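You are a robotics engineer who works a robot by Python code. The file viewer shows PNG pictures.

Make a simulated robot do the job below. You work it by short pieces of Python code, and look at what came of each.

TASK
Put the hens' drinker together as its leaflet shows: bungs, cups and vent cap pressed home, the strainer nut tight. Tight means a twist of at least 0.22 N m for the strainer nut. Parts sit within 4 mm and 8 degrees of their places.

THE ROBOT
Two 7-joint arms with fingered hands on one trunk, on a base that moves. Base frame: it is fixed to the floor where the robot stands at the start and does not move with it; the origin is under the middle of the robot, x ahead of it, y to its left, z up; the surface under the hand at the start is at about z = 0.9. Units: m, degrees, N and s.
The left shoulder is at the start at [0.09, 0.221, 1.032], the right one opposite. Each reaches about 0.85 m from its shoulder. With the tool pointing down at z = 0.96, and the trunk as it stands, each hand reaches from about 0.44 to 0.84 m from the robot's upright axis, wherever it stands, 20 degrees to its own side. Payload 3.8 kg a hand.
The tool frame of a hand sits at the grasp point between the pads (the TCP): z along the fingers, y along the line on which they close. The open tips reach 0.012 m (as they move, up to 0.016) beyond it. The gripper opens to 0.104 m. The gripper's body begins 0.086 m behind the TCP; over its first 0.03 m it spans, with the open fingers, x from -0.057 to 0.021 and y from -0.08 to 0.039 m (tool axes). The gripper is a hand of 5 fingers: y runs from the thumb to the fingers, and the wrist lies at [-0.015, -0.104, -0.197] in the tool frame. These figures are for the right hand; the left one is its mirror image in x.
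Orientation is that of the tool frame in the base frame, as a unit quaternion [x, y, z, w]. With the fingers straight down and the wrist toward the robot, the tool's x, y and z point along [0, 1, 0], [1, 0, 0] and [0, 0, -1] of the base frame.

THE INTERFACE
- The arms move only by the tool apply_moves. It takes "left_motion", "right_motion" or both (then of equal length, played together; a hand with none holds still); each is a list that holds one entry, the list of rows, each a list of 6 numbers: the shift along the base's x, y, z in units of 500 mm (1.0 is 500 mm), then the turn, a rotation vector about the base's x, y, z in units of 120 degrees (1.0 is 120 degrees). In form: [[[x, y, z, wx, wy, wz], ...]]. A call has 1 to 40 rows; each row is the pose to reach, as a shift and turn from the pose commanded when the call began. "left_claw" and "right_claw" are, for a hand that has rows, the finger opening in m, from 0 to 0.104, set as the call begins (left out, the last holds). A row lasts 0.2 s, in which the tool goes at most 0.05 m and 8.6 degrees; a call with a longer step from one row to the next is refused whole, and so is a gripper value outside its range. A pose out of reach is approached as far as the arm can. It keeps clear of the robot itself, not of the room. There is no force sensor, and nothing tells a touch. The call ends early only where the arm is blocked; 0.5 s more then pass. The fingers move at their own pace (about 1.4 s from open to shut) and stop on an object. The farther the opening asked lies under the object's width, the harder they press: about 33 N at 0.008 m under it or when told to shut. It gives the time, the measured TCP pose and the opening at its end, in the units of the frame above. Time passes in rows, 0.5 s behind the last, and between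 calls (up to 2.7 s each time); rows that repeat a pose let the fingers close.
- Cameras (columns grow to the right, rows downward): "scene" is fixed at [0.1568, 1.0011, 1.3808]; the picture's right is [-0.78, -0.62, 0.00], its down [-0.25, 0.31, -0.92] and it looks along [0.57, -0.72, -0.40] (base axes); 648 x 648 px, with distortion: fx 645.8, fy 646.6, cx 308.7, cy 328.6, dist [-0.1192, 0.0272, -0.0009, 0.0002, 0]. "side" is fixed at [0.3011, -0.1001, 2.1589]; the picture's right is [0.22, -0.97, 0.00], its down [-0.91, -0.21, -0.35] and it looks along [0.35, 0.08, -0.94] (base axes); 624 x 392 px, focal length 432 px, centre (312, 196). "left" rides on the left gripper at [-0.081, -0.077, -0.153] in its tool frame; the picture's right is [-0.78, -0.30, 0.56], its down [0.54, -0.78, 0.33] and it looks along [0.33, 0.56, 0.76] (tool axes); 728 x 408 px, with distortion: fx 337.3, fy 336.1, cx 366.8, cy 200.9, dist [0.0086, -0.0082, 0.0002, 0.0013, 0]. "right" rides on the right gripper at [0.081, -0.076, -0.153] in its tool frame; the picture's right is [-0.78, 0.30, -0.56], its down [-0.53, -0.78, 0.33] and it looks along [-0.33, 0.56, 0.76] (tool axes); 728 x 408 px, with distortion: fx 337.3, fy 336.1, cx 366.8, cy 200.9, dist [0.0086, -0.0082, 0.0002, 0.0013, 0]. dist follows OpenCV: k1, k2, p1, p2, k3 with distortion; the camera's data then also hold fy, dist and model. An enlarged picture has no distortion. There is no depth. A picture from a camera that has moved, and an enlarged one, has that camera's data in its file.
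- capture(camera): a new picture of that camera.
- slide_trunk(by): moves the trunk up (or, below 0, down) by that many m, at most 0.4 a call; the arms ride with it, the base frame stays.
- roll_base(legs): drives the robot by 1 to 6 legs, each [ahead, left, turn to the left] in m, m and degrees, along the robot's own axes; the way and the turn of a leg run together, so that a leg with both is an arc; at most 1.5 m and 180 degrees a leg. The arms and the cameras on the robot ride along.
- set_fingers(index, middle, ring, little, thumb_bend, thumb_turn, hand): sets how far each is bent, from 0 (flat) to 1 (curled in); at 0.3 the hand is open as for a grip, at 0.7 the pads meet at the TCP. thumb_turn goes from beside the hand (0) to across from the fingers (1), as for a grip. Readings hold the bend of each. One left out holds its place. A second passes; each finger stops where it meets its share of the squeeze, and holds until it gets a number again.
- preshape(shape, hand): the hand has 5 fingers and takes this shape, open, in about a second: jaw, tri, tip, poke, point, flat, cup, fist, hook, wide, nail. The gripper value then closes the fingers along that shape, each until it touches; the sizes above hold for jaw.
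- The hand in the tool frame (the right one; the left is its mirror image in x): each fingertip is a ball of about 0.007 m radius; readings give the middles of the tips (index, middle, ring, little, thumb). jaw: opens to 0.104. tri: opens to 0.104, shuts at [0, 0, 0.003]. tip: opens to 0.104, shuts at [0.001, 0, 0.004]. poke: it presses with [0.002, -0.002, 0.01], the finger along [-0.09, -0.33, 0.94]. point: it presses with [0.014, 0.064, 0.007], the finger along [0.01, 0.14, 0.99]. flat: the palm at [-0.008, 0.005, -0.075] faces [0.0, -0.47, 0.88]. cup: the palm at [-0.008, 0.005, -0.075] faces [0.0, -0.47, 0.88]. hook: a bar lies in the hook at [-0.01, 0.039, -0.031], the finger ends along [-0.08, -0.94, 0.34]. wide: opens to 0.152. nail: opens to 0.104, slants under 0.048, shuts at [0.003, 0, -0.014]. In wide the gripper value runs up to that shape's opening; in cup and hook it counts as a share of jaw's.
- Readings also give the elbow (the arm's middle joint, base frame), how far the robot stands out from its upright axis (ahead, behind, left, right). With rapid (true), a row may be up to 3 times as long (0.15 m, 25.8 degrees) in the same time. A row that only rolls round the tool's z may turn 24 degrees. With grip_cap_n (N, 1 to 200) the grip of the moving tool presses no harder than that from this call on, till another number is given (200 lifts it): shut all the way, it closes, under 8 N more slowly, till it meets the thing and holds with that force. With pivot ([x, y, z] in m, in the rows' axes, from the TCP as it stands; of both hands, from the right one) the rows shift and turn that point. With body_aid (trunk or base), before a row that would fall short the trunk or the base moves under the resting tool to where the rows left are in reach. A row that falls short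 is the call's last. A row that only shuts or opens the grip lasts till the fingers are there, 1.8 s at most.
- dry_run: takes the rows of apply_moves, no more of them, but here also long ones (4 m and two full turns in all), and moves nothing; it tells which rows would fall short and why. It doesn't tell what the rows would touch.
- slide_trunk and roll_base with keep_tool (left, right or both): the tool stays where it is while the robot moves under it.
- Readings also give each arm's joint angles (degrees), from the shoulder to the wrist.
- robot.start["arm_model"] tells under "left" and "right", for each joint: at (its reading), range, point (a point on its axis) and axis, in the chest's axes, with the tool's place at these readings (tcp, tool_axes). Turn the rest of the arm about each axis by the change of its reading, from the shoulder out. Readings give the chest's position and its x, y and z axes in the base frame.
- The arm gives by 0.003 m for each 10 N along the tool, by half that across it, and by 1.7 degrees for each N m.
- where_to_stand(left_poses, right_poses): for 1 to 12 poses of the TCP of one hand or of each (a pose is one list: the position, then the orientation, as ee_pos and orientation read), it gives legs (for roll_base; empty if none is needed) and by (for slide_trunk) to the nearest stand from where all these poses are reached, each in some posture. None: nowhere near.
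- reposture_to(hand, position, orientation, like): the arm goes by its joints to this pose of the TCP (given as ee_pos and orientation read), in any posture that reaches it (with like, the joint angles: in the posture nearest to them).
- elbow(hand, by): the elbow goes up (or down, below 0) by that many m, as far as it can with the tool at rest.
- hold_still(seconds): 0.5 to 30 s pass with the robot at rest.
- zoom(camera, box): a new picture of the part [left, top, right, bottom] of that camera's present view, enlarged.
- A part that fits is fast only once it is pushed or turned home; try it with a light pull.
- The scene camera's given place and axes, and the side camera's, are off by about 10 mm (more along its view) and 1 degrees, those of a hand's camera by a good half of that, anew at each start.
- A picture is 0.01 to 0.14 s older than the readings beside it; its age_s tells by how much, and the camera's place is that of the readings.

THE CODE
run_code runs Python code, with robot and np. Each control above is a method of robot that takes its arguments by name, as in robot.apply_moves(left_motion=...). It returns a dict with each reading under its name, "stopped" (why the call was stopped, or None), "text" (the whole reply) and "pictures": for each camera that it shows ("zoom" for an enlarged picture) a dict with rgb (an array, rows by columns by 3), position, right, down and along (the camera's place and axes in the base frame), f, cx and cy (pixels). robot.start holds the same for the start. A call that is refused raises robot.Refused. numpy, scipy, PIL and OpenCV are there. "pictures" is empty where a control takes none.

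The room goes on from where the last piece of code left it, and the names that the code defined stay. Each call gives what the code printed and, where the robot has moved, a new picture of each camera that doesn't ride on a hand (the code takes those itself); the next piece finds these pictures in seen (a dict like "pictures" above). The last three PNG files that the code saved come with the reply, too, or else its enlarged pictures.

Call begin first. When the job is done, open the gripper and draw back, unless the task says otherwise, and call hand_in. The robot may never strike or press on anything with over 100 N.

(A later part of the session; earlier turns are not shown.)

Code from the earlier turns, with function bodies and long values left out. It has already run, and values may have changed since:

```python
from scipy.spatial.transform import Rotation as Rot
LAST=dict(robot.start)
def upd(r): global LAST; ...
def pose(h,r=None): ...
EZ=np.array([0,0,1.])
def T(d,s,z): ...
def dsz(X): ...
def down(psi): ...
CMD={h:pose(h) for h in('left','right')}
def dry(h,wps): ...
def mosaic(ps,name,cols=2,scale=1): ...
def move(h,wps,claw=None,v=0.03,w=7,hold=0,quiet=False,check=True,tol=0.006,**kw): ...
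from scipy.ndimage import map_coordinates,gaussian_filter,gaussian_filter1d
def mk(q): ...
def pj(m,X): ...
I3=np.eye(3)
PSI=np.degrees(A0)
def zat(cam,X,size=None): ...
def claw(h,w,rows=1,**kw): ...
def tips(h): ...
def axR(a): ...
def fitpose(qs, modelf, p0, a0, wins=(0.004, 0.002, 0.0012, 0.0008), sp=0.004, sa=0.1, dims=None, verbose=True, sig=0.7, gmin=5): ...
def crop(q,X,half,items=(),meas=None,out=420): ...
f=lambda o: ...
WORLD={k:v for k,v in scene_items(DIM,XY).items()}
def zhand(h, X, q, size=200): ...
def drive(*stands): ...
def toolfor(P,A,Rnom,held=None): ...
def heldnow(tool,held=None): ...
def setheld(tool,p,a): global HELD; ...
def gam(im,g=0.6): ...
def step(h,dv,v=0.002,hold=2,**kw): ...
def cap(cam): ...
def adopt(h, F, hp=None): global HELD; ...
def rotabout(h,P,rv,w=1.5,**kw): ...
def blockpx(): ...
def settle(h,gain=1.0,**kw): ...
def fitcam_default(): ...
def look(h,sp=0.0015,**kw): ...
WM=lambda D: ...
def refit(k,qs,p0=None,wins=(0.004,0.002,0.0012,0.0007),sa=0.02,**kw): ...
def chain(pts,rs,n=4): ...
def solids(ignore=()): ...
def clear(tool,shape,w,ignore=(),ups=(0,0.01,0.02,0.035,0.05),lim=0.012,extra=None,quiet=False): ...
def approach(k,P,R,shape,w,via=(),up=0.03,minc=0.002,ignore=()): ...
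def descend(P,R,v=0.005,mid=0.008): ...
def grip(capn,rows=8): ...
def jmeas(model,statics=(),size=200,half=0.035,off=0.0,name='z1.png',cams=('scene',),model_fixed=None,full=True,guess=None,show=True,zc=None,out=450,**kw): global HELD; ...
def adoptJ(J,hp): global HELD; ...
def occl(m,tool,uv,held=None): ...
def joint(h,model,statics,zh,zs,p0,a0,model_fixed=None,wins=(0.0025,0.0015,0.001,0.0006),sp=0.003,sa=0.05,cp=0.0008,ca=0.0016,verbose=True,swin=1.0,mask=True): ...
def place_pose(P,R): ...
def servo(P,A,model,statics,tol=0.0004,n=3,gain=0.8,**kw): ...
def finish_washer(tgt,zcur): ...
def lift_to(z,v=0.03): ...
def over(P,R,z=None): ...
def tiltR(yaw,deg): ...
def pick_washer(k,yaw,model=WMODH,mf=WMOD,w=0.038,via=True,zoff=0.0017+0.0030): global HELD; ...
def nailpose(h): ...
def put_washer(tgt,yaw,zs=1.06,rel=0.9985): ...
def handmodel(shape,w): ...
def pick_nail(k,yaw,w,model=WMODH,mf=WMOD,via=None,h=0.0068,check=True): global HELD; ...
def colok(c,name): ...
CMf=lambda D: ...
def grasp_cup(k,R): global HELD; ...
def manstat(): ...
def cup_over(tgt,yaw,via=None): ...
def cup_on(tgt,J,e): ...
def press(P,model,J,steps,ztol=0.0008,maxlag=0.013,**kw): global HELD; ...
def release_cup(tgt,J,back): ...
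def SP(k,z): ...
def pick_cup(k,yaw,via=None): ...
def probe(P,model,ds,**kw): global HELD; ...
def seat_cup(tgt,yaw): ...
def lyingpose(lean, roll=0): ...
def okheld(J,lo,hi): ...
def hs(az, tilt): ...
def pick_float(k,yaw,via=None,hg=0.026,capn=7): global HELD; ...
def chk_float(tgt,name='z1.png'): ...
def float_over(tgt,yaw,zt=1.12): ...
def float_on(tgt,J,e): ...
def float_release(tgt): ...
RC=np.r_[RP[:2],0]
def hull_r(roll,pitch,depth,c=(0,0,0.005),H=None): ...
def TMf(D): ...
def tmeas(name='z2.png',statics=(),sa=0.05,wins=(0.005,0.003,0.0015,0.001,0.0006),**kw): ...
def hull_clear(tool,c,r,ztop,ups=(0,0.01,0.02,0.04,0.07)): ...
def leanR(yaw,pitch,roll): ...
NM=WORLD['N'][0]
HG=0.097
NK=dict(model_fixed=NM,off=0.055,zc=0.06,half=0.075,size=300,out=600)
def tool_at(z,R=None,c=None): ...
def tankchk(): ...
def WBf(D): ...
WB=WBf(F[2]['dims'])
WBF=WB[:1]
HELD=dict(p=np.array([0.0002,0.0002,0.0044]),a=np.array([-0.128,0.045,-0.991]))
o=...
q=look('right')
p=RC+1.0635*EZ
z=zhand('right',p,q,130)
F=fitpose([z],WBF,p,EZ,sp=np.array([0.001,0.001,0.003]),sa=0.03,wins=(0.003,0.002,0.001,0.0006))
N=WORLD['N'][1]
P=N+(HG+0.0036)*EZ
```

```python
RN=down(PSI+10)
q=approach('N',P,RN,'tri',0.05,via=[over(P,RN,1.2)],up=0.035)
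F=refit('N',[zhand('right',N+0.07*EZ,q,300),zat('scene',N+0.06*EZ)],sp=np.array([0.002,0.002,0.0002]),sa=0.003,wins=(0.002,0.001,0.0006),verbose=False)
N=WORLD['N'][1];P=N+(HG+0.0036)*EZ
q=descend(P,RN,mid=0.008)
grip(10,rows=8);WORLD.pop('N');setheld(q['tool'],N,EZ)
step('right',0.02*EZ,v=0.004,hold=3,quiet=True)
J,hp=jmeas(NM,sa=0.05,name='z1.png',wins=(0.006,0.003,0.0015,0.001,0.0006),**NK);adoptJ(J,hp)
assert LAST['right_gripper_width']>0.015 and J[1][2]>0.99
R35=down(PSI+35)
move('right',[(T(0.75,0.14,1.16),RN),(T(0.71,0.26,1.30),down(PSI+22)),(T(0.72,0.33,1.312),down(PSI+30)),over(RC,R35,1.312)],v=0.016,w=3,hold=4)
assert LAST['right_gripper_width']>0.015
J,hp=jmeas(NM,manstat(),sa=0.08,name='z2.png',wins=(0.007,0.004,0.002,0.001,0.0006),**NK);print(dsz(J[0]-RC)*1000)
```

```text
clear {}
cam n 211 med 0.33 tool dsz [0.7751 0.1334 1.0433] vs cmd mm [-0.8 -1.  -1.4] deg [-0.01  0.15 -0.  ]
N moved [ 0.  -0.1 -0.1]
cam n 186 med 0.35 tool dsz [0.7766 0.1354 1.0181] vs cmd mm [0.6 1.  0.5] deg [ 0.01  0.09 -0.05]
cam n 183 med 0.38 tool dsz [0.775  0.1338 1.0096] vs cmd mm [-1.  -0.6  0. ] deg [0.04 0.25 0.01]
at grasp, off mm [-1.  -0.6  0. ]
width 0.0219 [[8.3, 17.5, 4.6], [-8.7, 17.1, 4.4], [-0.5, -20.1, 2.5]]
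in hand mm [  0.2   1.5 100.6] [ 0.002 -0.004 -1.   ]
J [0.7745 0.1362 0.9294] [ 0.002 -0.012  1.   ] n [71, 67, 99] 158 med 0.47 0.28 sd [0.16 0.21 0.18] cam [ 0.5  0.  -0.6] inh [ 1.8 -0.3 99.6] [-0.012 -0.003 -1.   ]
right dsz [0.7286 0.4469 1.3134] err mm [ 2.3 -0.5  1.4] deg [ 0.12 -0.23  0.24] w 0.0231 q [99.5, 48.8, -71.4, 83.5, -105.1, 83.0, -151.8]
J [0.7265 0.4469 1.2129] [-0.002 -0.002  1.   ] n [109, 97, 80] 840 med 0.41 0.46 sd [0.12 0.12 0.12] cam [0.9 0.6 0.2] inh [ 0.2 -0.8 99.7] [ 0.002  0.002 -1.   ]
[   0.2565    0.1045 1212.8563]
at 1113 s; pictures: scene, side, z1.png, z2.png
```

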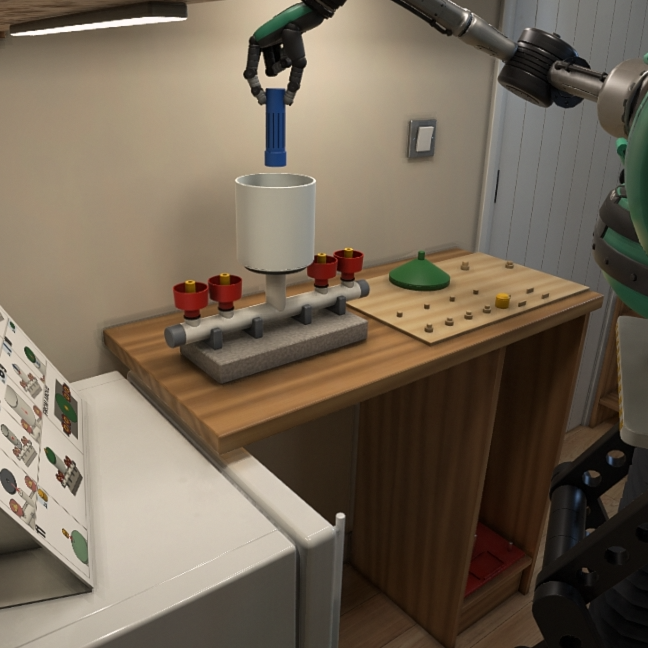

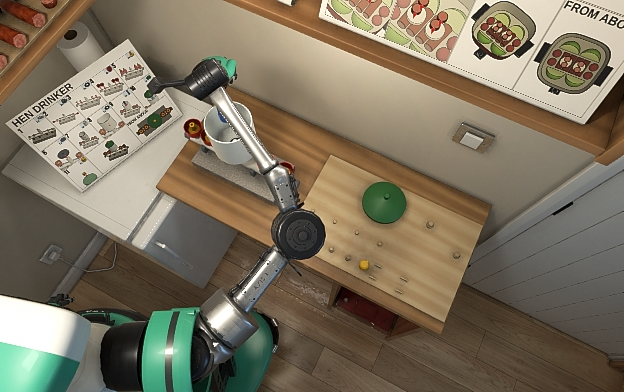

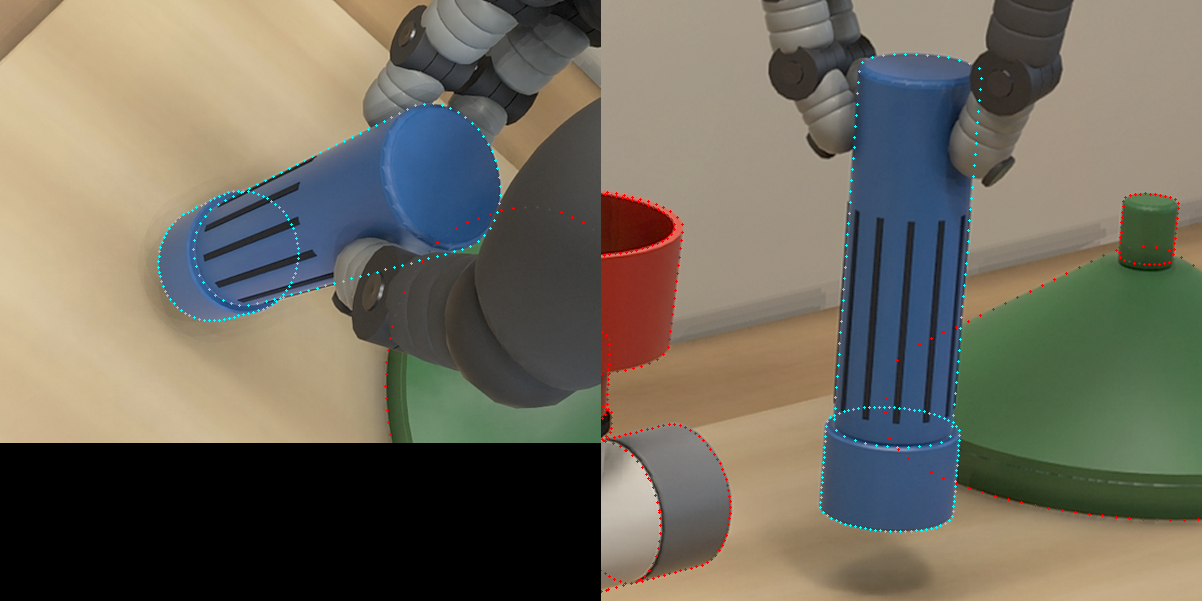

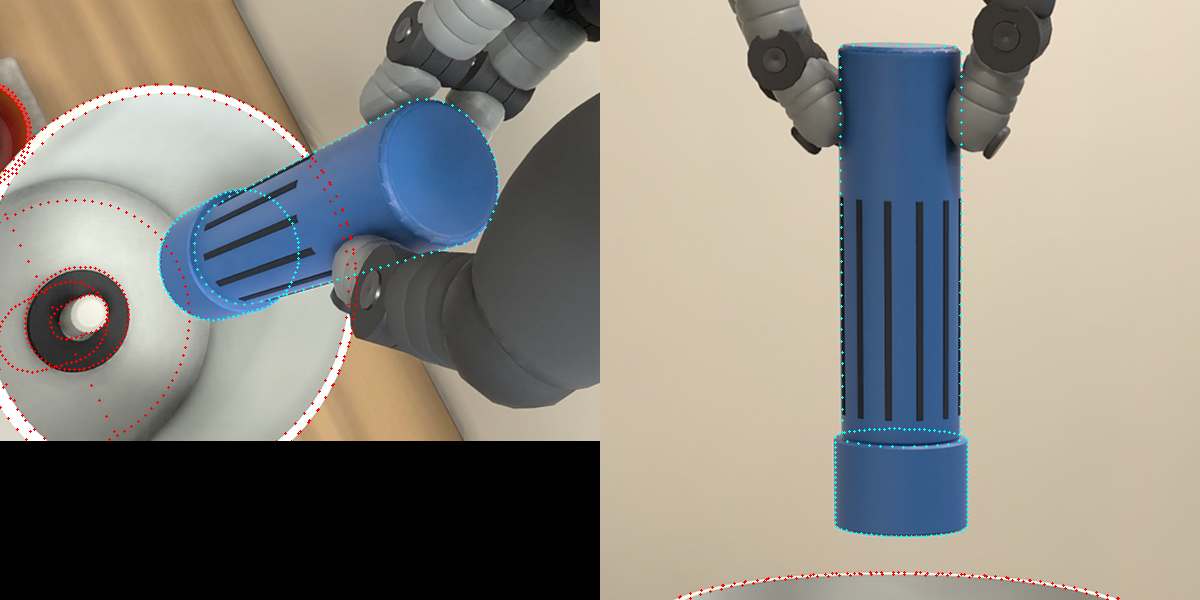

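```python
adoptJ(J,hp)
NK2=dict(model_fixed=NM,off=0.085,zc=0.055,half=0.085,size=300,out=650)
def nmeas(name='z2.png',sa=0.05,wins=(0.004,0.002,0.001,0.0006),**kw):
    st=[k for k in manstat() if k not in('R','D','W5')]
    J,hp=jmeas(NM,st,sa=sa,name=None,show=False,wins=wins,**{k:v for k,v in NK2.items() if k not in('out',)},**kw)
    qs=J[2]['qs'];it=[(NM,J[0],axR(J[1])),WORLD['R']+((255,0,0),)]
    mosaic([gam(crop(qs[0],J[0]+0.05*J[1],0.07,it,None,650),0.7),gam(crop(qs[2],J[0]+0.11*J[1],0.07,it,None,650),0.7)],name)
    return J,hp
move('right',toolfor(RC+1.10*EZ,EZ,R35),v=0.008,hold=4,quiet=True)
J,hp=nmeas('z1.png');adoptJ(J,hp)
move('right',toolfor(RC+1.088*EZ,EZ,R35),v=0.002,w=0.5,hold=4,quiet=True)
for i in range(3):
    J,hp=nmeas('z2.png',sa=0.02);adoptJ(J,hp);o=J[0]-RC-1.088*EZ;print(dsz(o)*1000)
    if np.hypot(*o[:2])<0.0007: break
    step('right',-0.6*o,v=0.001,hold=4,quiet=True)
```

```text
J [0.7251 0.4482 1.0996] [ 0.012 -0.012  1.   ] n [80, 86, 17] 536 med 0.67 0.42 sd [0.29 0.22 0.41] cam [1.1 0.4 0.6] inh [  1.7  -0.6 100.8] [-0.015  0.007 -1.   ]
J [0.726  0.4461 1.088 ] [0.004 0.004 1.   ] n [74, 73, 9] 528 med 0.72 0.44 sd [0.71 0.35 0.51] cam [ 1.4  0.2 -0.9] inh [  1.9  -0.7 100.9] [-0.017  0.008 -1.   ]
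[-0.2108 -0.6984  0.0367]
J [0.726  0.4461 1.088 ] [0.005 0.004 1.   ] n [73, 74, 9] 534 med 0.74 0.45 sd [0.73 0.37 0.52] cam [ 1.4  0.2 -0.9] inh [  1.9  -0.7 100.9] [-0.017  0.009 -1.   ]
[-0.2441 -0.7242  0.0197]
J [0.7286 0.446  1.0877] [-0.015  0.011  1.   ] n [79, 81, 7] 533 med 0.75 0.41 sd [0.32 0.23 0.56] cam [-0.2 -0.4 -1.2] inh [ -0.    0.3 100.9] [-0.    -0.004 -1.   ]
[ 2.3898 -0.7737 -0.3048]
at 1123 s; pictures: scene, side, z1.png, z2.png
```

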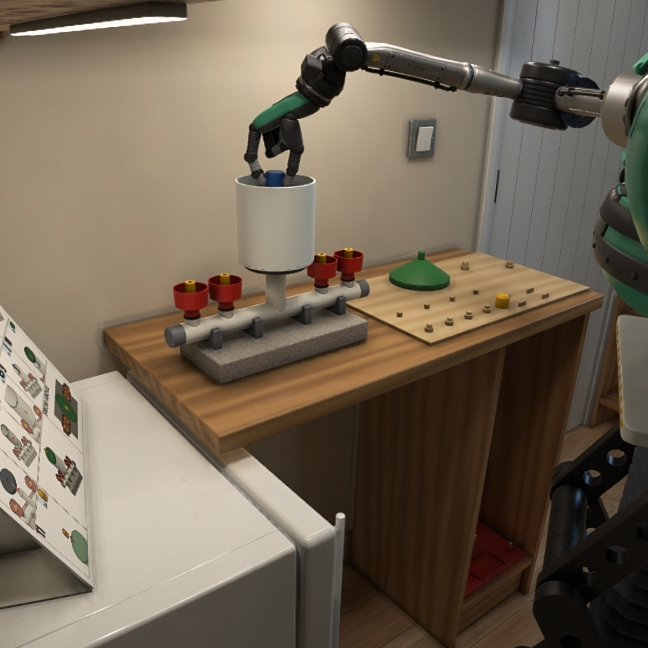

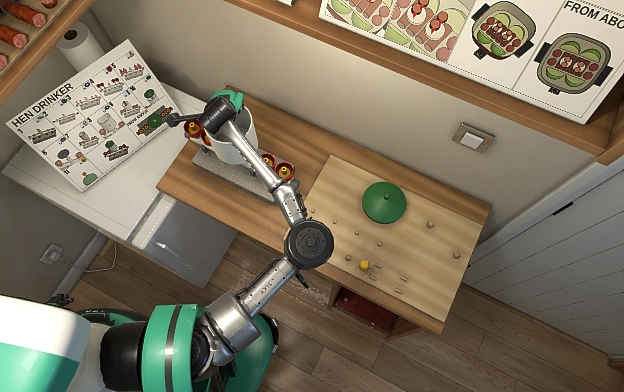

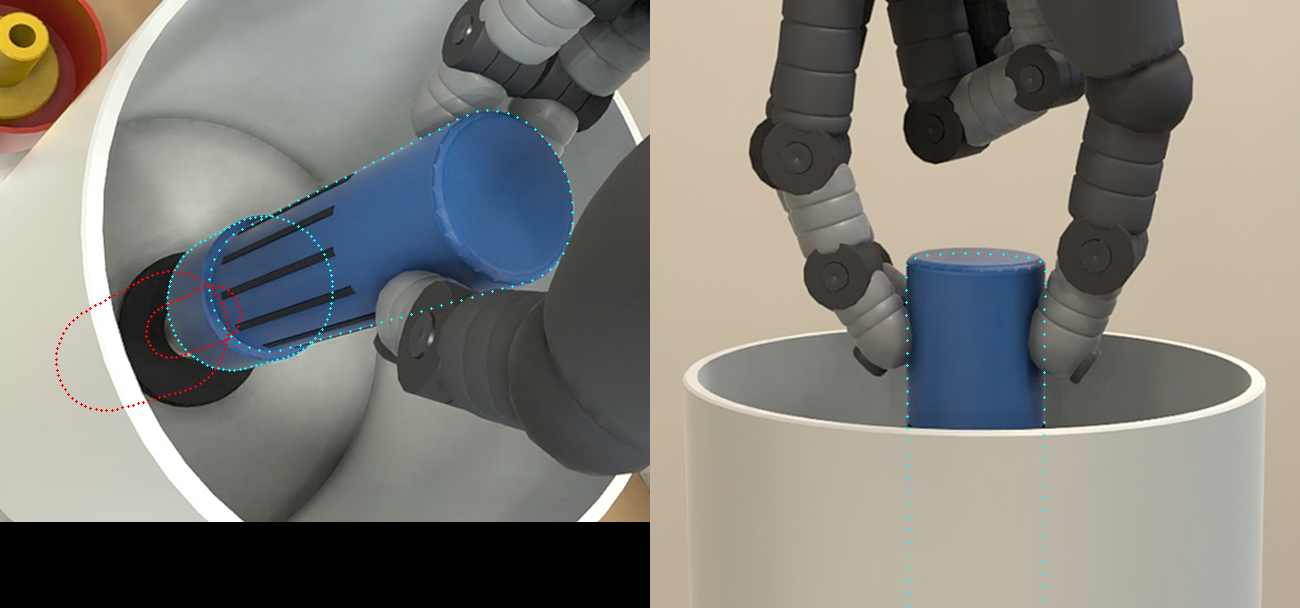

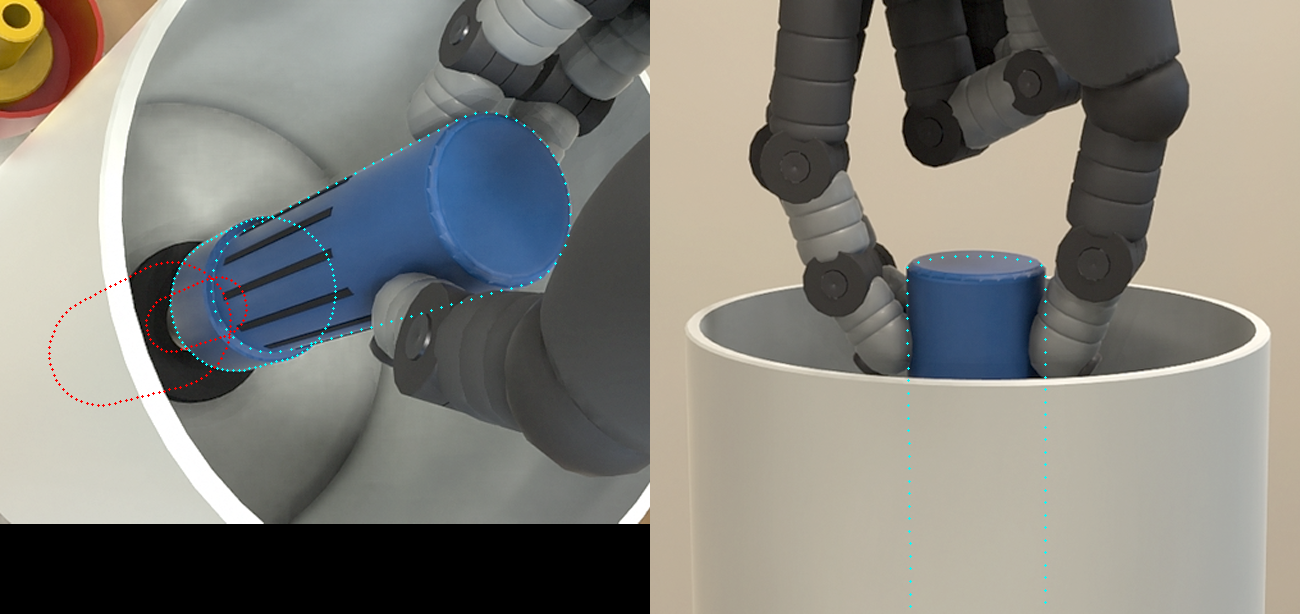

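```python
NM3=[NM[0],NM[1]]
def nlook(zin=0.0997,name='z2.png',sz=0.0002,sa=0.03):
    global HELD
    q=look('right',verbose=False);HELD['p'][2]=zin;p,a=heldnow(q['tool'])
    z=zhand('right',p+0.055*a,q,280)
    F=fitpose([z],NM,p,a,sp=np.array([0.003,0.003,sz]),sa=sa,wins=(0.004,0.002,0.001,0.0006),verbose=False)
    HELD=dict(p=q['tool'][1].inv().apply(F[0]-q['tool'][0]),a=q['tool'][1].inv().apply(F[1]))
    print('nut',(dsz(F[0]-RC)*1000).round(2),'axis',dsz(F[1]).round(3),'inh',(HELD['p']*1000).round(1),'lag',(dsz(q['tool'][0]-CMD['right'][0])*1000).round(1),np.degrees((q['tool'][1]*CMD['right'][1].inv()).as_rotvec()).round(2),'w',LAST['right_gripper_width'])
    if name:
        it=[(NM,F[0],axR(F[1])),WORLD['R']+((255,0,0),)];zs=zat('scene',F[0]+0.11*EZ)
        mosaic([gam(crop(z,F[0]+0.05*F[1],0.07,it,None,650),0.7),gam(crop(zs,F[0]+0.11*F[1],0.07,it,None,650),0.7)],name)
    return F,q,z
for i in range(3):
    F,q,z=nlook(name=None);CMD['right']=q['tool'];o=F[0]-RC-1.0875*EZ
    if np.hypot(*o[:2])<0.0009: break
    step('right',-0.6*o,v=0.001,hold=2,quiet=True)
assert np.hypot(*o[:2])<0.0016
o[2]=0
step('right',-0.5*o-(F[0][2]-1.081)*EZ,v=0.0012,hold=3,quiet=True)
F,q,z=nlook()
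```

```text
nut [   0.96    0.68 1088.95] axis [-0.021  0.004  1.   ] inh [ 0.6  0.5 99.7] lag [ 0.3  0.4 -0.1] [-0.01  0.03 -0.04] w 0.0212
nut [   0.04    0.76 1088.15] axis [-0.024  0.003  1.   ] inh [ 0.5  0.8 99.7] lag [-0.7  0.4  0.1] [-0.01 -0.02 -0.  ] w 0.0211
nut [   1.4    -0.53 1080.05] axis [-0.027  0.009  1.   ] inh [-0.1  0.8 99.7] lag [ 0.9 -0.4 -0.9] [-0.01 -0.03  0.02] w 0.0219
at 1126 s; pictures: scene, side, z2.png
```

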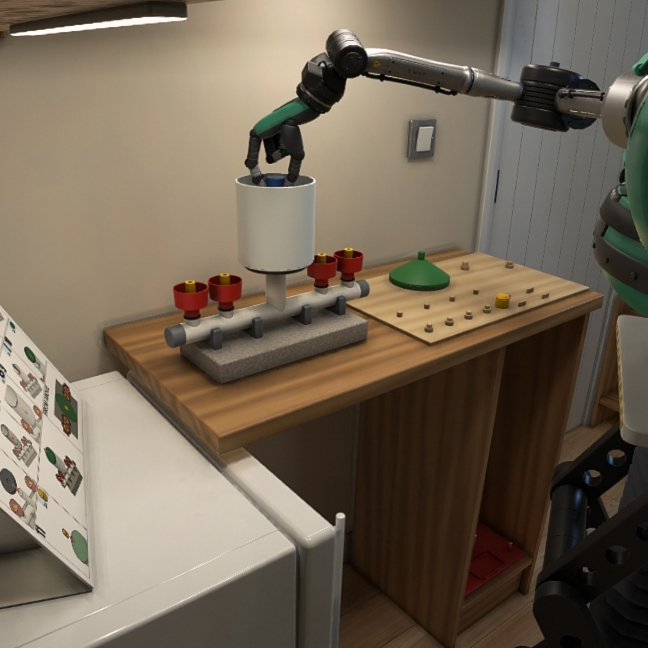

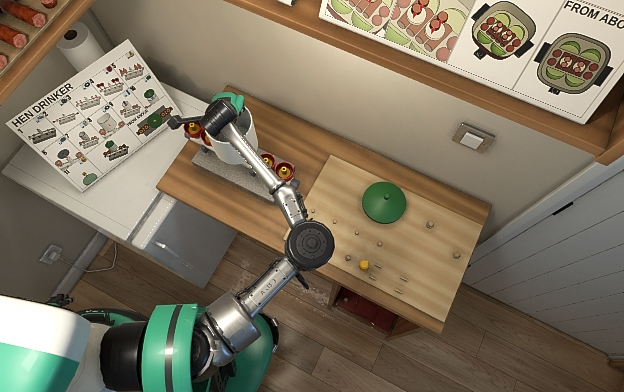

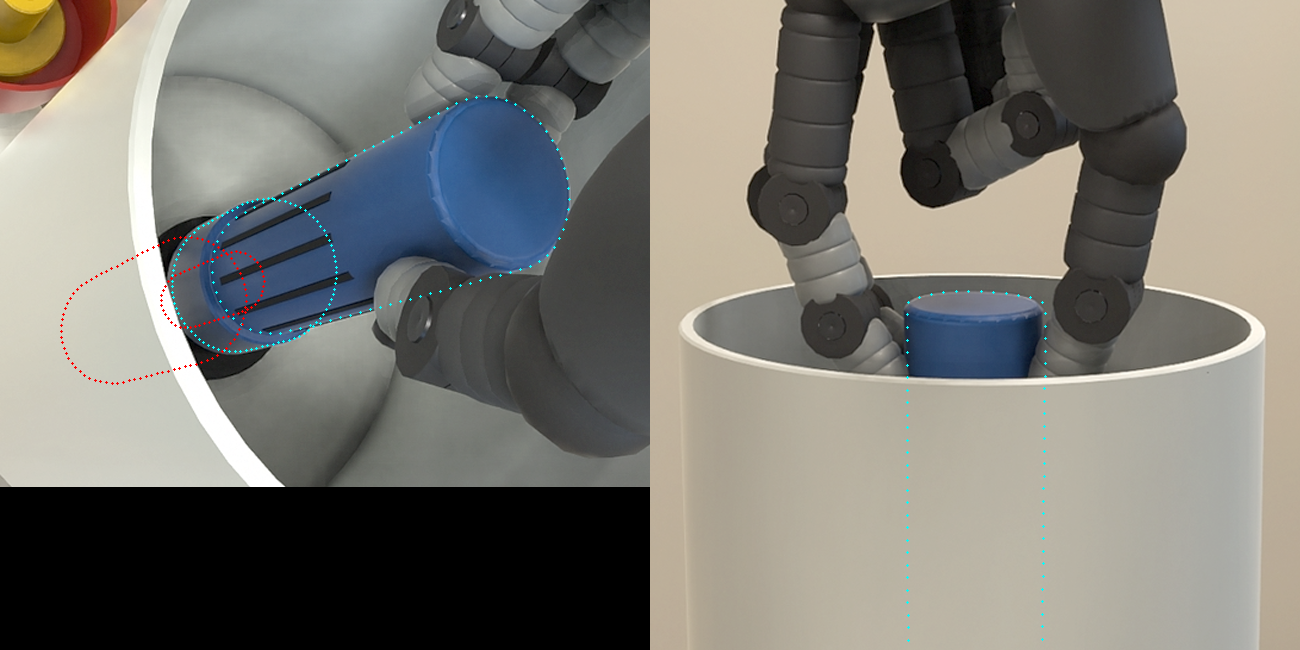

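```python
CMD['right']=q['tool'];top=F[0]+0.097*F[1]-RC;top[2]=0
step('right',-0.8*top-0.003*EZ,v=0.001,hold=3,quiet=True);F,q,z=nlook(name=None)
for i in range(4):
    if q['tool'][0][2]-CMD['right'][0][2]>0.0012: break
    step('right',-0.003*EZ,v=0.001,hold=3,quiet=True,tol=0.01);F,q,z=nlook()
```

```text
nut [   0.92   -0.38 1076.4 ] axis [-0.012  0.005  1.   ] inh [ 1.1 -0.1 99.7] lag [ 0.   0.  -0.7] [-0.02  0.06 -0.02] w 0.0219
nut [   0.3    -0.27 1074.12] axis [-0.009  0.009  1.   ] inh [ 1.  -0.6 99.7] lag [-0.2  0.5  0.1] [0.   0.04 0.  ] w 0.0219
nut [  -2.91    0.07 1073.02] axis [ 0.022 -0.001  1.   ] inh [ 3.8 -2.8 99.6] lag [-0.  -0.3  2. ] [ 0.01 -0.01  0.  ] w 0.0225
at 1130 s; pictures: scene, side, z2.png
```

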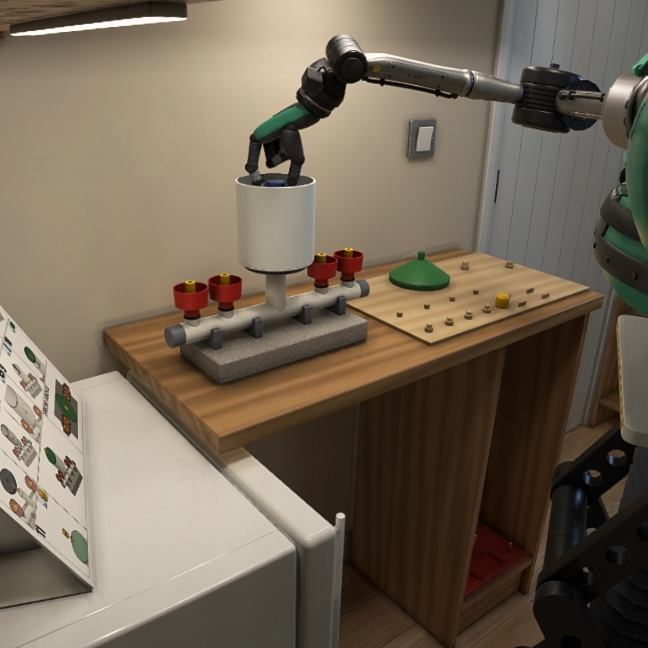

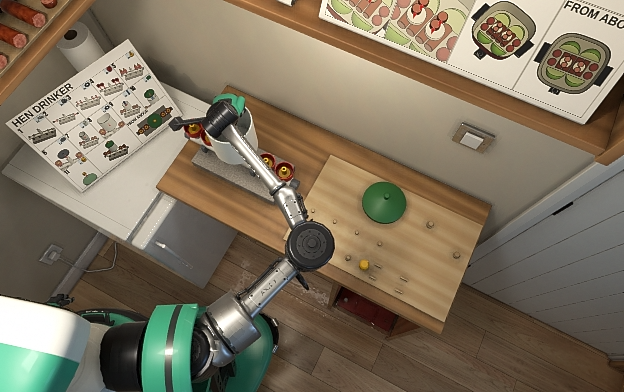

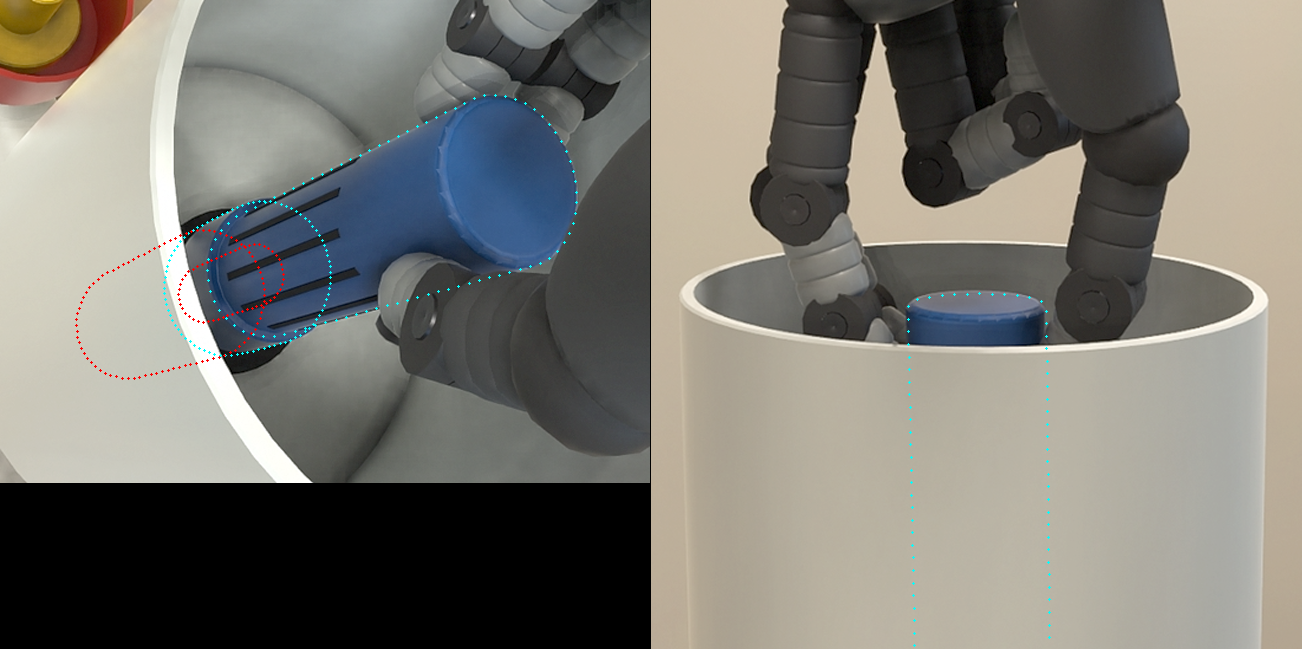

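```python
NZ=1.0735
def slots(z,zb):
    m=mk(z);im=np.asarray(z['rgb']).astype(float)[...,2]
    cam=m['o']-RC;a0=np.arctan2(cam[1],cam[0]);th=a0+np.radians(np.arange(-45,45,0.5));best=0
    prof=[]
    for h in np.linspace(0.045,0.068,8):
        X=RC+np.c_[0.015*np.cos(th),0.015*np.sin(th),np.full(len(th),zb+h)];uv=pj(m,X);prof.append(map_coordinates(im,[uv[:,1],uv[:,0]],order=1))
    pr=np.mean(prof,0);pr=pr/gaussian_filter1d(pr,40,mode='nearest');c=((1-pr)*np.exp(12j*th)).mean()
    return np.degrees(np.angle(c))/12,abs(c)
def ntop(zb):
    z=zat('scene',RC+(zb+0.112)*EZ,66);m=mk(z);im=np.asarray(z['rgb']).astype(float)
    v=(RC-m['o'])[:2];v=v/np.linalg.norm(v);u=np.array([-v[1],v[0]]);hs_=np.arange(-0.005,0.005,0.00005);G=0
    for t in np.radians(np.linspace(-35,35,15)):
        X=RC+np.c_[np.tile(0.0140*(np.cos(t)*v+np.sin(t)*u),(len(hs_),1)),zb+0.1143+hs_];uv=pj(m,X)
        G=G+map_coordinates(im[...,2]-im[...,0],[uv[:,1],uv[:,0]],order=1)
    g=-gaussian_filter1d(G,4,order=1);g[G<G[-20:].mean()-0.0*abs(G).max()]=0
    lo=G[-20:].mean();k=np.where(G>lo+0.3*(np.percentile(G,60)-lo))[0].max()
    return zb+hs_[k],z
def yawof(R):
    y=dsz(R.apply([0,1,0]));return np.degrees(np.arctan2(y[1],y[0]))
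NLOG=[]
def nstate(name='z2.png'):
    global NZ
    q=look('right',verbose=False);z=zhand('right',RC+(NZ+0.055)*EZ,q,260);zt,zs=ntop(NZ);ph,amp=slots(z,zt);NZ=zt
    yw=yawof(q['tool'][1]);yc=yawof(CMD['right'][1]);yr=yawof(pose('right')[1])
    print('cmd yaw %.1f cam-cmd %.2f read-cmd %.2f | slot %.1f inhand %.1f amp %.2f | nut z %.1f | lag'%(yc,yw-yc,yr-yc,ph%30,(ph-yw)%30,amp,zt*1000),(dsz(q['tool'][0]-CMD['right'][0])*1000).round(1),'off',(dsz(q['tool'][0]-RC)*1000).round(1),'w',LAST['right_gripper_width'])
    NLOG.append((yc,yw,ph,zt))
    if name: mosaic([gam(crop(z,RC+(zt+0.05)*EZ,0.07,[(NM,RC+zt*EZ,I3)],None,600),0.7),gam(crop(zs,RC+(zt+0.112)*EZ,0.04,[(NM,RC+zt*EZ,I3)],None,600),0.7)],name)
    return q
def turn(deg,dz=0,w=4,hold=3,center=None):
    p,R=CMD['right'];Q=Rot.from_rotvec([0,0,np.radians(deg)])
    move('right',(p+dz*EZ+(0 if center is None else center),Q*R),w=w,hold=hold,quiet=True,tol=0.008)
def cen(q,g=0.6):
    o=q['tool'][0]+q['tool'][1].apply([0,-0.0005,0.003])-RC;o[2]=0;return -g*o
q=nstate('z1.png')
for i in range(4):
    turn(-24,center=cen(q));q=nstate()
```

```text
cmd yaw 34.7 cam-cmd -0.00 read-cmd 0.06 | slot 29.2 inhand 24.5 amp 0.20 | nut z 1073.3 | lag [-0.  -0.3  1.9] off [   0.4   -0.2 1172.7] w 0.0225
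cmd yaw 10.7 cam-cmd -0.07 read-cmd -0.06 | slot 9.7 inhand 29.0 amp 0.21 | nut z 1072.6 | lag [-0.7 -0.5  1.7] off [  -0.3   -0.  1172.4] w 0.0225
cmd yaw -13.3 cam-cmd 0.10 read-cmd 0.12 | slot 15.7 inhand 28.9 amp 0.21 | nut z 1073.2 | lag [-0.8 -0.4  1.5] off [   0.     0.2 1172.3] w 0.0226
cmd yaw -37.3 cam-cmd 0.31 read-cmd 0.43 | slot 22.3 inhand 29.2 amp 0.21 | nut z 1076.8 | lag [-1.2 -0.3  1.3] off [  -0.1    0.1 1172.1] w 0.0226
cmd yaw -61.3 cam-cmd 0.08 read-cmd 0.19 | slot 28.3 inhand 29.4 amp 0.21 | nut z 1078.7 | lag [-1.5 -0.   1. ] off [  -0.1    0.2 1171.8] w 0.0225
at 1138 s; pictures: scene, side, z1.png, z2.png
```

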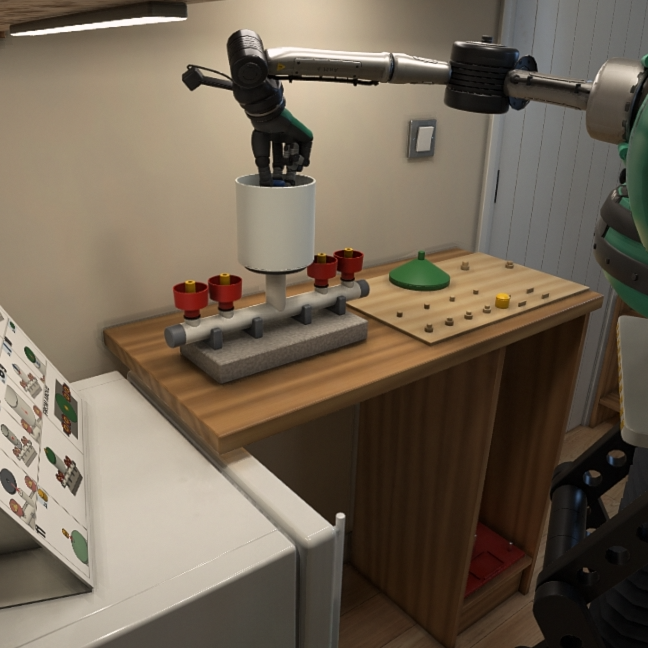

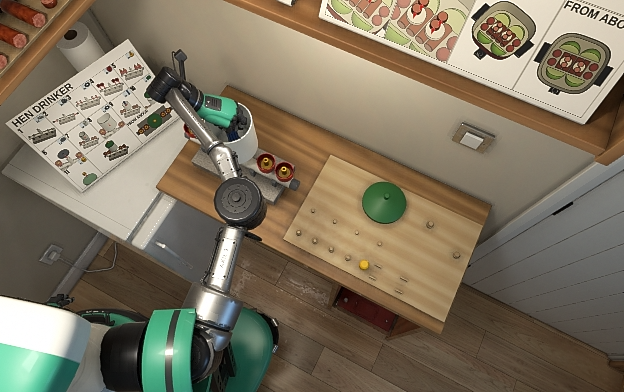

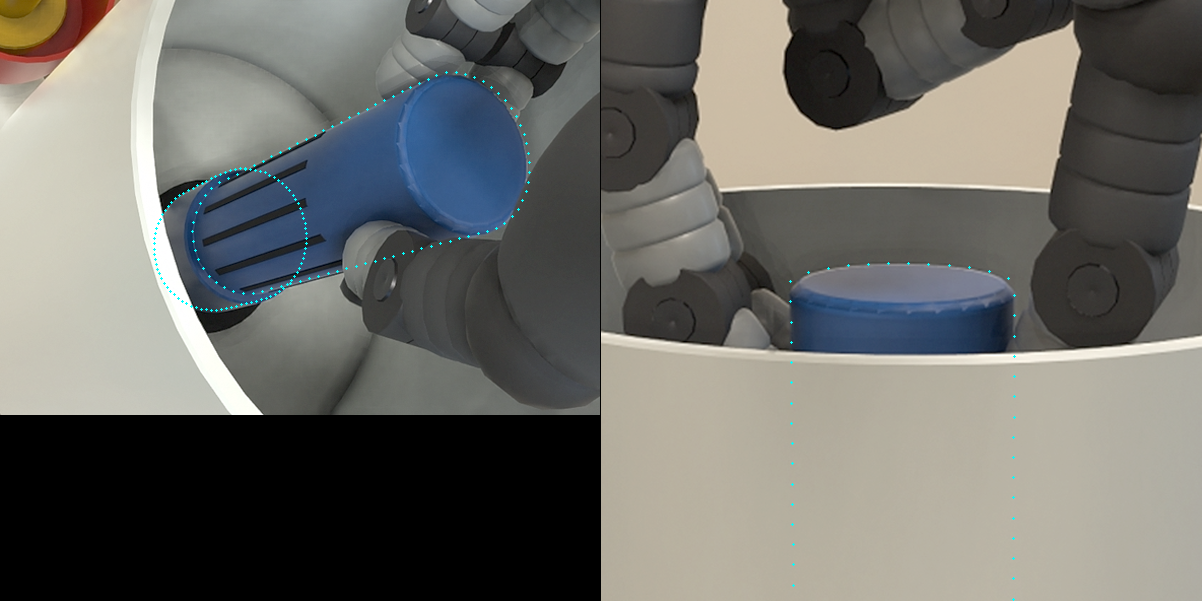

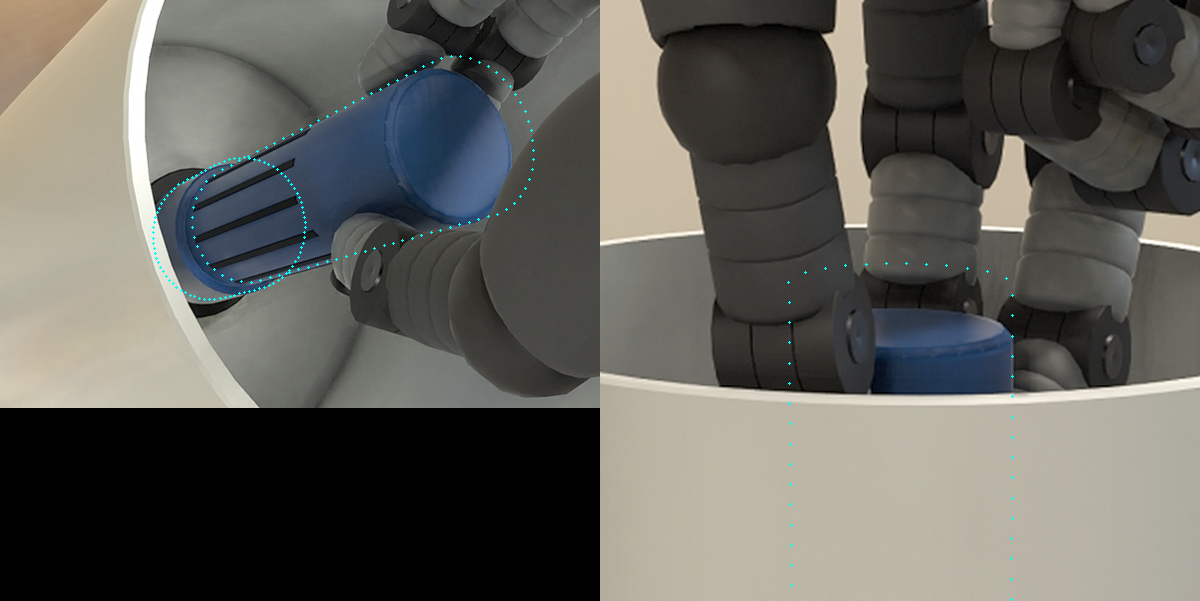

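```python
NZ=1.0727
NTOP=[NM[1]]
def nstate(name='z2.png'):
    global NZ
    q=look('right',verbose=False);z=zhand('right',RC+(NZ+0.055)*EZ,q,260)
    F=fitpose([z],NTOP,RC+NZ*EZ,EZ,sp=np.array([0.0002,0.0002,0.003]),sa=0.002,wins=(0.002,0.001,0.0006),verbose=False);zt=F[0][2]
    ph,amp=slots(z,zt);NZ=zt
    yw=yawof(q['tool'][1]);yc=yawof(CMD['right'][1]);yr=yawof(pose('right')[1])
    print('yaw %.1f cam-cmd %.2f read-cmd %.2f | slot %.1f inhand %.1f amp %.2f | nut z %.1f | lag'%(yc,yw-yc,yr-yc,ph%30,(ph-yw)%30,amp,zt*1000),(dsz(q['tool'][0]-CMD['right'][0])*1000).round(1),'off',(dsz(q['tool'][0]-RC)*1000).round(1),'w',LAST['right_gripper_width'])
    NLOG.append((yc,yw,ph,zt))
    if name: zs=zat('scene',RC+(zt+0.112)*EZ,66);mosaic([gam(crop(z,RC+(zt+0.05)*EZ,0.07,[(NM,RC+zt*EZ,I3)],None,600),0.7),gam(crop(zs,RC+(zt+0.112)*EZ,0.04,[(NM,RC+zt*EZ,I3)],None,600),0.7)],name)
    return q
def regrip(capn=10,y0=40,hg=0.098):
    claw('right',0.046,rows=4)
    q=settle('right',verbose=False)
    p=RC+(NZ+hg+0.0036)*EZ
    move('right',(p,down(PSI+y0)),w=8,hold=3,quiet=True);q=settle('right',verbose=False)
    move('right',(p,down(PSI+y0)),v=0.001,w=1,hold=3,quiet=True)
    q=nstate('z1.png');CMD['right']=q['tool']
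    claw('right',0.0,rows=7,grip_cap_n=capn)
    return nstate(None)
q=nstate(None)
q=regrip()
for i in range(4):
    turn(-26,dz=-0.0003,center=cen(q));q=nstate()
    if abs((NLOG[-1][2]-NLOG[-1][1]-NLOG[-2][2]+NLOG[-2][1]+15)%30-15)>(8 if i==0 else 3): print('slip');break
```

```text
yaw -61.3 cam-cmd 0.09 read-cmd 0.19 | slot 28.2 inhand 29.4 amp 0.21 | nut z 1072.2 | lag [-1.5 -0.   1. ] off [  -0.1    0.2 1171.8] w 0.0225
yaw 40.0 cam-cmd -0.00 read-cmd -0.01 | slot 28.0 inhand 18.0 amp 0.22 | nut z 1071.7 | lag [ 0.   0.3 -1.4] off [   0.     0.3 1172.4] w 0.0463
yaw 40.0 cam-cmd -0.01 read-cmd -0.02 | slot 28.2 inhand 18.2 amp 0.22 | nut z 1071.6 | lag [ 0.2  0.2 -0.1] off [   0.2    0.5 1172.3] w 0.0225
yaw 14.0 cam-cmd 0.13 read-cmd 0.07 | slot 5.2 inhand 21.1 amp 0.20 | nut z 1071.6 | lag [-0.2  0.6  0.4] off [  -0.     0.7 1172.5] w 0.0219
yaw -12.0 cam-cmd 0.08 read-cmd 0.12 | slot 9.6 inhand 21.5 amp 0.21 | nut z 1071.5 | lag [-0.5  0.   1.1] off [  -0.1   -0.2 1172.9] w 0.0207
yaw -38.0 cam-cmd -0.01 read-cmd 0.06 | slot 14.2 inhand 22.2 amp 0.21 | nut z 1071.5 | lag [-0.7  0.1  1.2] off [   0.1   -0.1 1172.7] w 0.0203
yaw -64.0 cam-cmd 0.07 read-cmd 0.08 | slot 18.9 inhand 22.8 amp 0.21 | nut z 1071.4 | lag [-0.9 -0.   1.1] off [   0.    -0.3 1172.3] w 0.0205
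at 1157 s; pictures: scene, side, z1.png, z2.png
```

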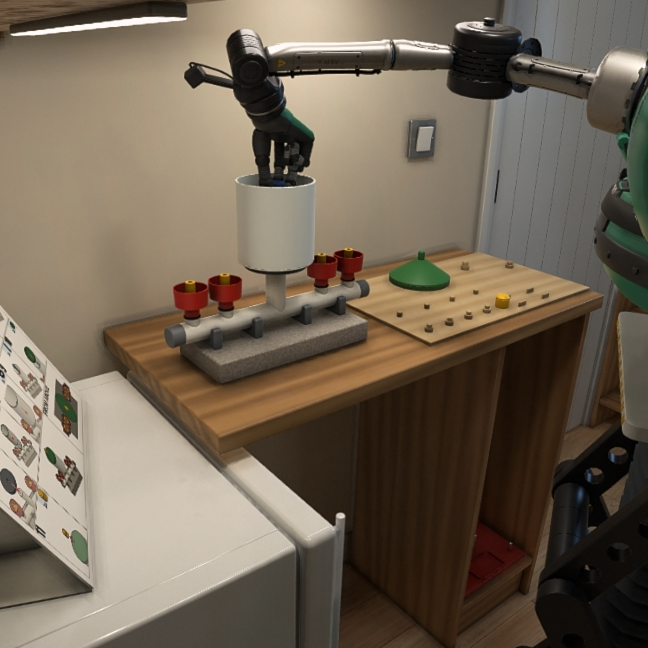

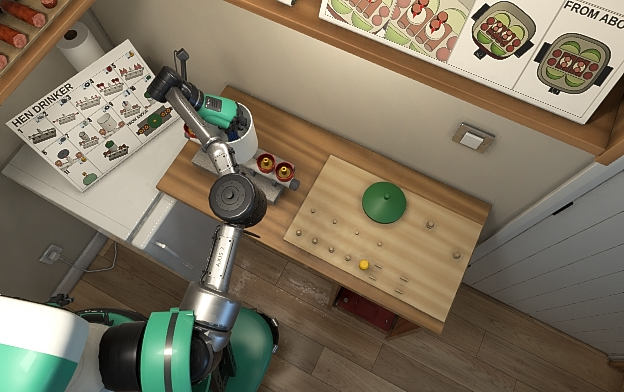

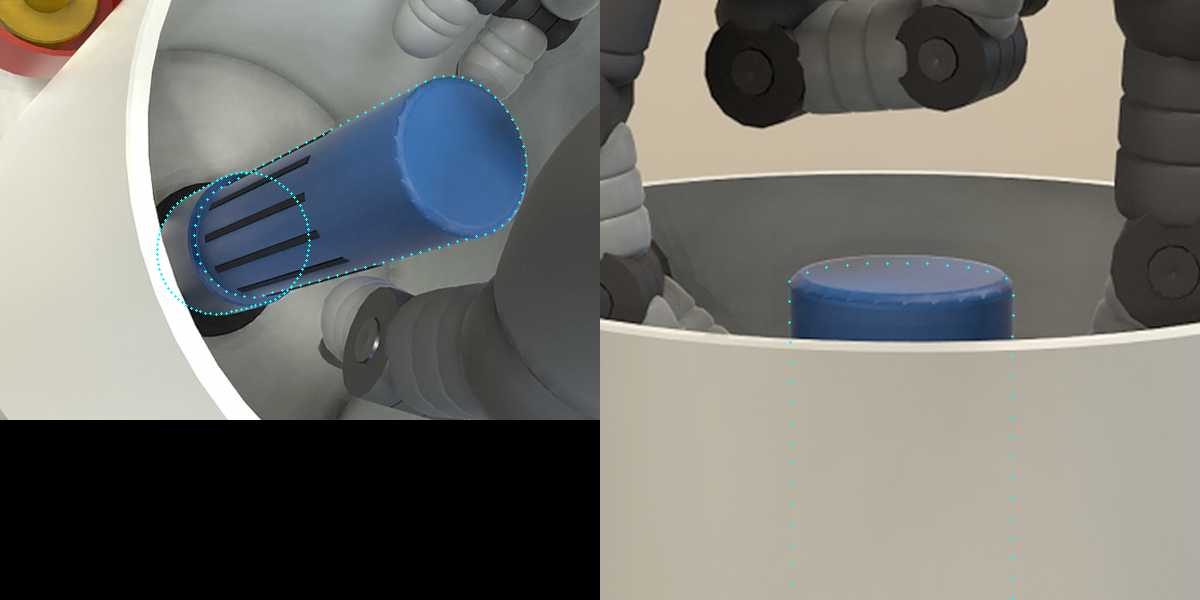

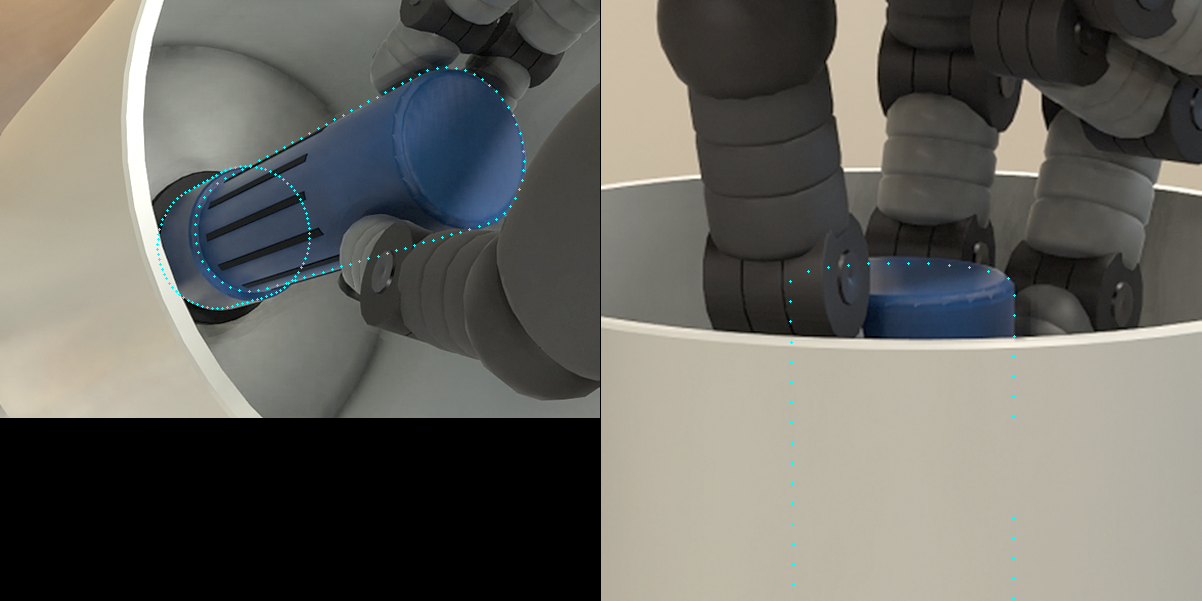

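```python
def dph(): return (NLOG[-1][2]-NLOG[-1][1]-NLOG[-2][2]+NLOG[-2][1]+15)%30-15
TOT=191
def stroke(capn=10,n=4,deg=26):
    global TOT
    q=regrip(capn)
    for i in range(n):
        turn(-deg,dz=-0.00015,center=cen(q));q=nstate();s=dph();s=s if s>-3 else s+30;TOT+=deg-s
        if s>(7 if i==0 else 3.5): print('slip',s,'total',TOT);return True
    print('total',TOT);return False
for k in range(2):
    if stroke(): break
```

```text
yaw 40.0 cam-cmd -0.03 read-cmd -0.01 | slot 18.5 inhand 8.5 amp 0.20 | nut z 1071.1 | lag [-0.3 -0.5 -0.4] off [  -0.3   -0.5 1172.7] w 0.0455
yaw 40.0 cam-cmd 0.02 read-cmd 0.04 | slot 18.6 inhand 8.6 amp 0.19 | nut z 1071.1 | lag [ 0.   0.1 -0.1] off [  -0.3   -0.4 1172.5] w 0.0214
yaw 14.0 cam-cmd 0.44 read-cmd 0.40 | slot 23.0 inhand 8.6 amp 0.21 | nut z 1071.2 | lag [-0.2  0.2  0.5] off [  -0.1    0.1 1173. ] w 0.0202
yaw -12.0 cam-cmd 0.29 read-cmd 0.27 | slot 27.1 inhand 8.8 amp 0.21 | nut z 1071.0 | lag [0.1 0.2 0.7] off [   0.5    0.1 1173. ] w 0.0195
yaw -38.0 cam-cmd 0.26 read-cmd 0.33 | slot 1.2 inhand 9.0 amp 0.21 | nut z 1071.0 | lag [-0.2  0.5  0.5] off [   0.3    0.2 1172.7] w 0.0195
yaw -64.0 cam-cmd 0.18 read-cmd 0.24 | slot 4.6 inhand 8.5 amp 0.21 | nut z 1071.0 | lag [-0.3  0.8  0.7] off [   0.2    0.2 1172.7] w 0.0195
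total 295.1331434124133
yaw 40.0 cam-cmd 0.28 read-cmd 0.29 | slot 4.1 inhand 23.8 amp 0.20 | nut z 1070.5 | lag [ 0.   0.4 -0.3] off [   0.     0.4 1172.3] w 0.0461
yaw 40.3 cam-cmd -0.02 read-cmd -0.01 | slot 4.1 inhand 23.8 amp 0.20 | nut z 1070.5 | lag [ 0.2  0.1 -0.2] off [   0.2    0.5 1172. ] w 0.0229
yaw 14.3 cam-cmd 0.24 read-cmd 0.24 | slot 13.1 inhand 28.6 amp 0.21 | nut z 1070.6 | lag [-0.1 -0.4  0.4] off [   0.1   -0.1 1172.5] w 0.0202
yaw -11.7 cam-cmd -0.04 read-cmd -0.10 | slot 17.3 inhand 29.1 amp 0.21 | nut z 1070.5 | lag [-0.  -0.5  0.4] off [   0.4   -0.1 1172.4] w 0.0204
yaw -37.7 cam-cmd -0.08 read-cmd 0.02 | slot 20.9 inhand 28.7 amp 0.22 | nut z 1070.5 | lag [-0.3 -0.5  0.4] off [   0.2   -0.1 1172.2] w 0.0205
yaw -63.7 cam-cmd 0.20 read-cmd 0.25 | slot 26.6 inhand 0.1 amp 0.20 | nut z 1070.5 | lag [-0.5 -0.3  0.3] off [   0.1   -0.1 1171.9] w 0.0212
total 392.86282862794894
at 1192 s; pictures: scene, side, z1.png, z2.png
```

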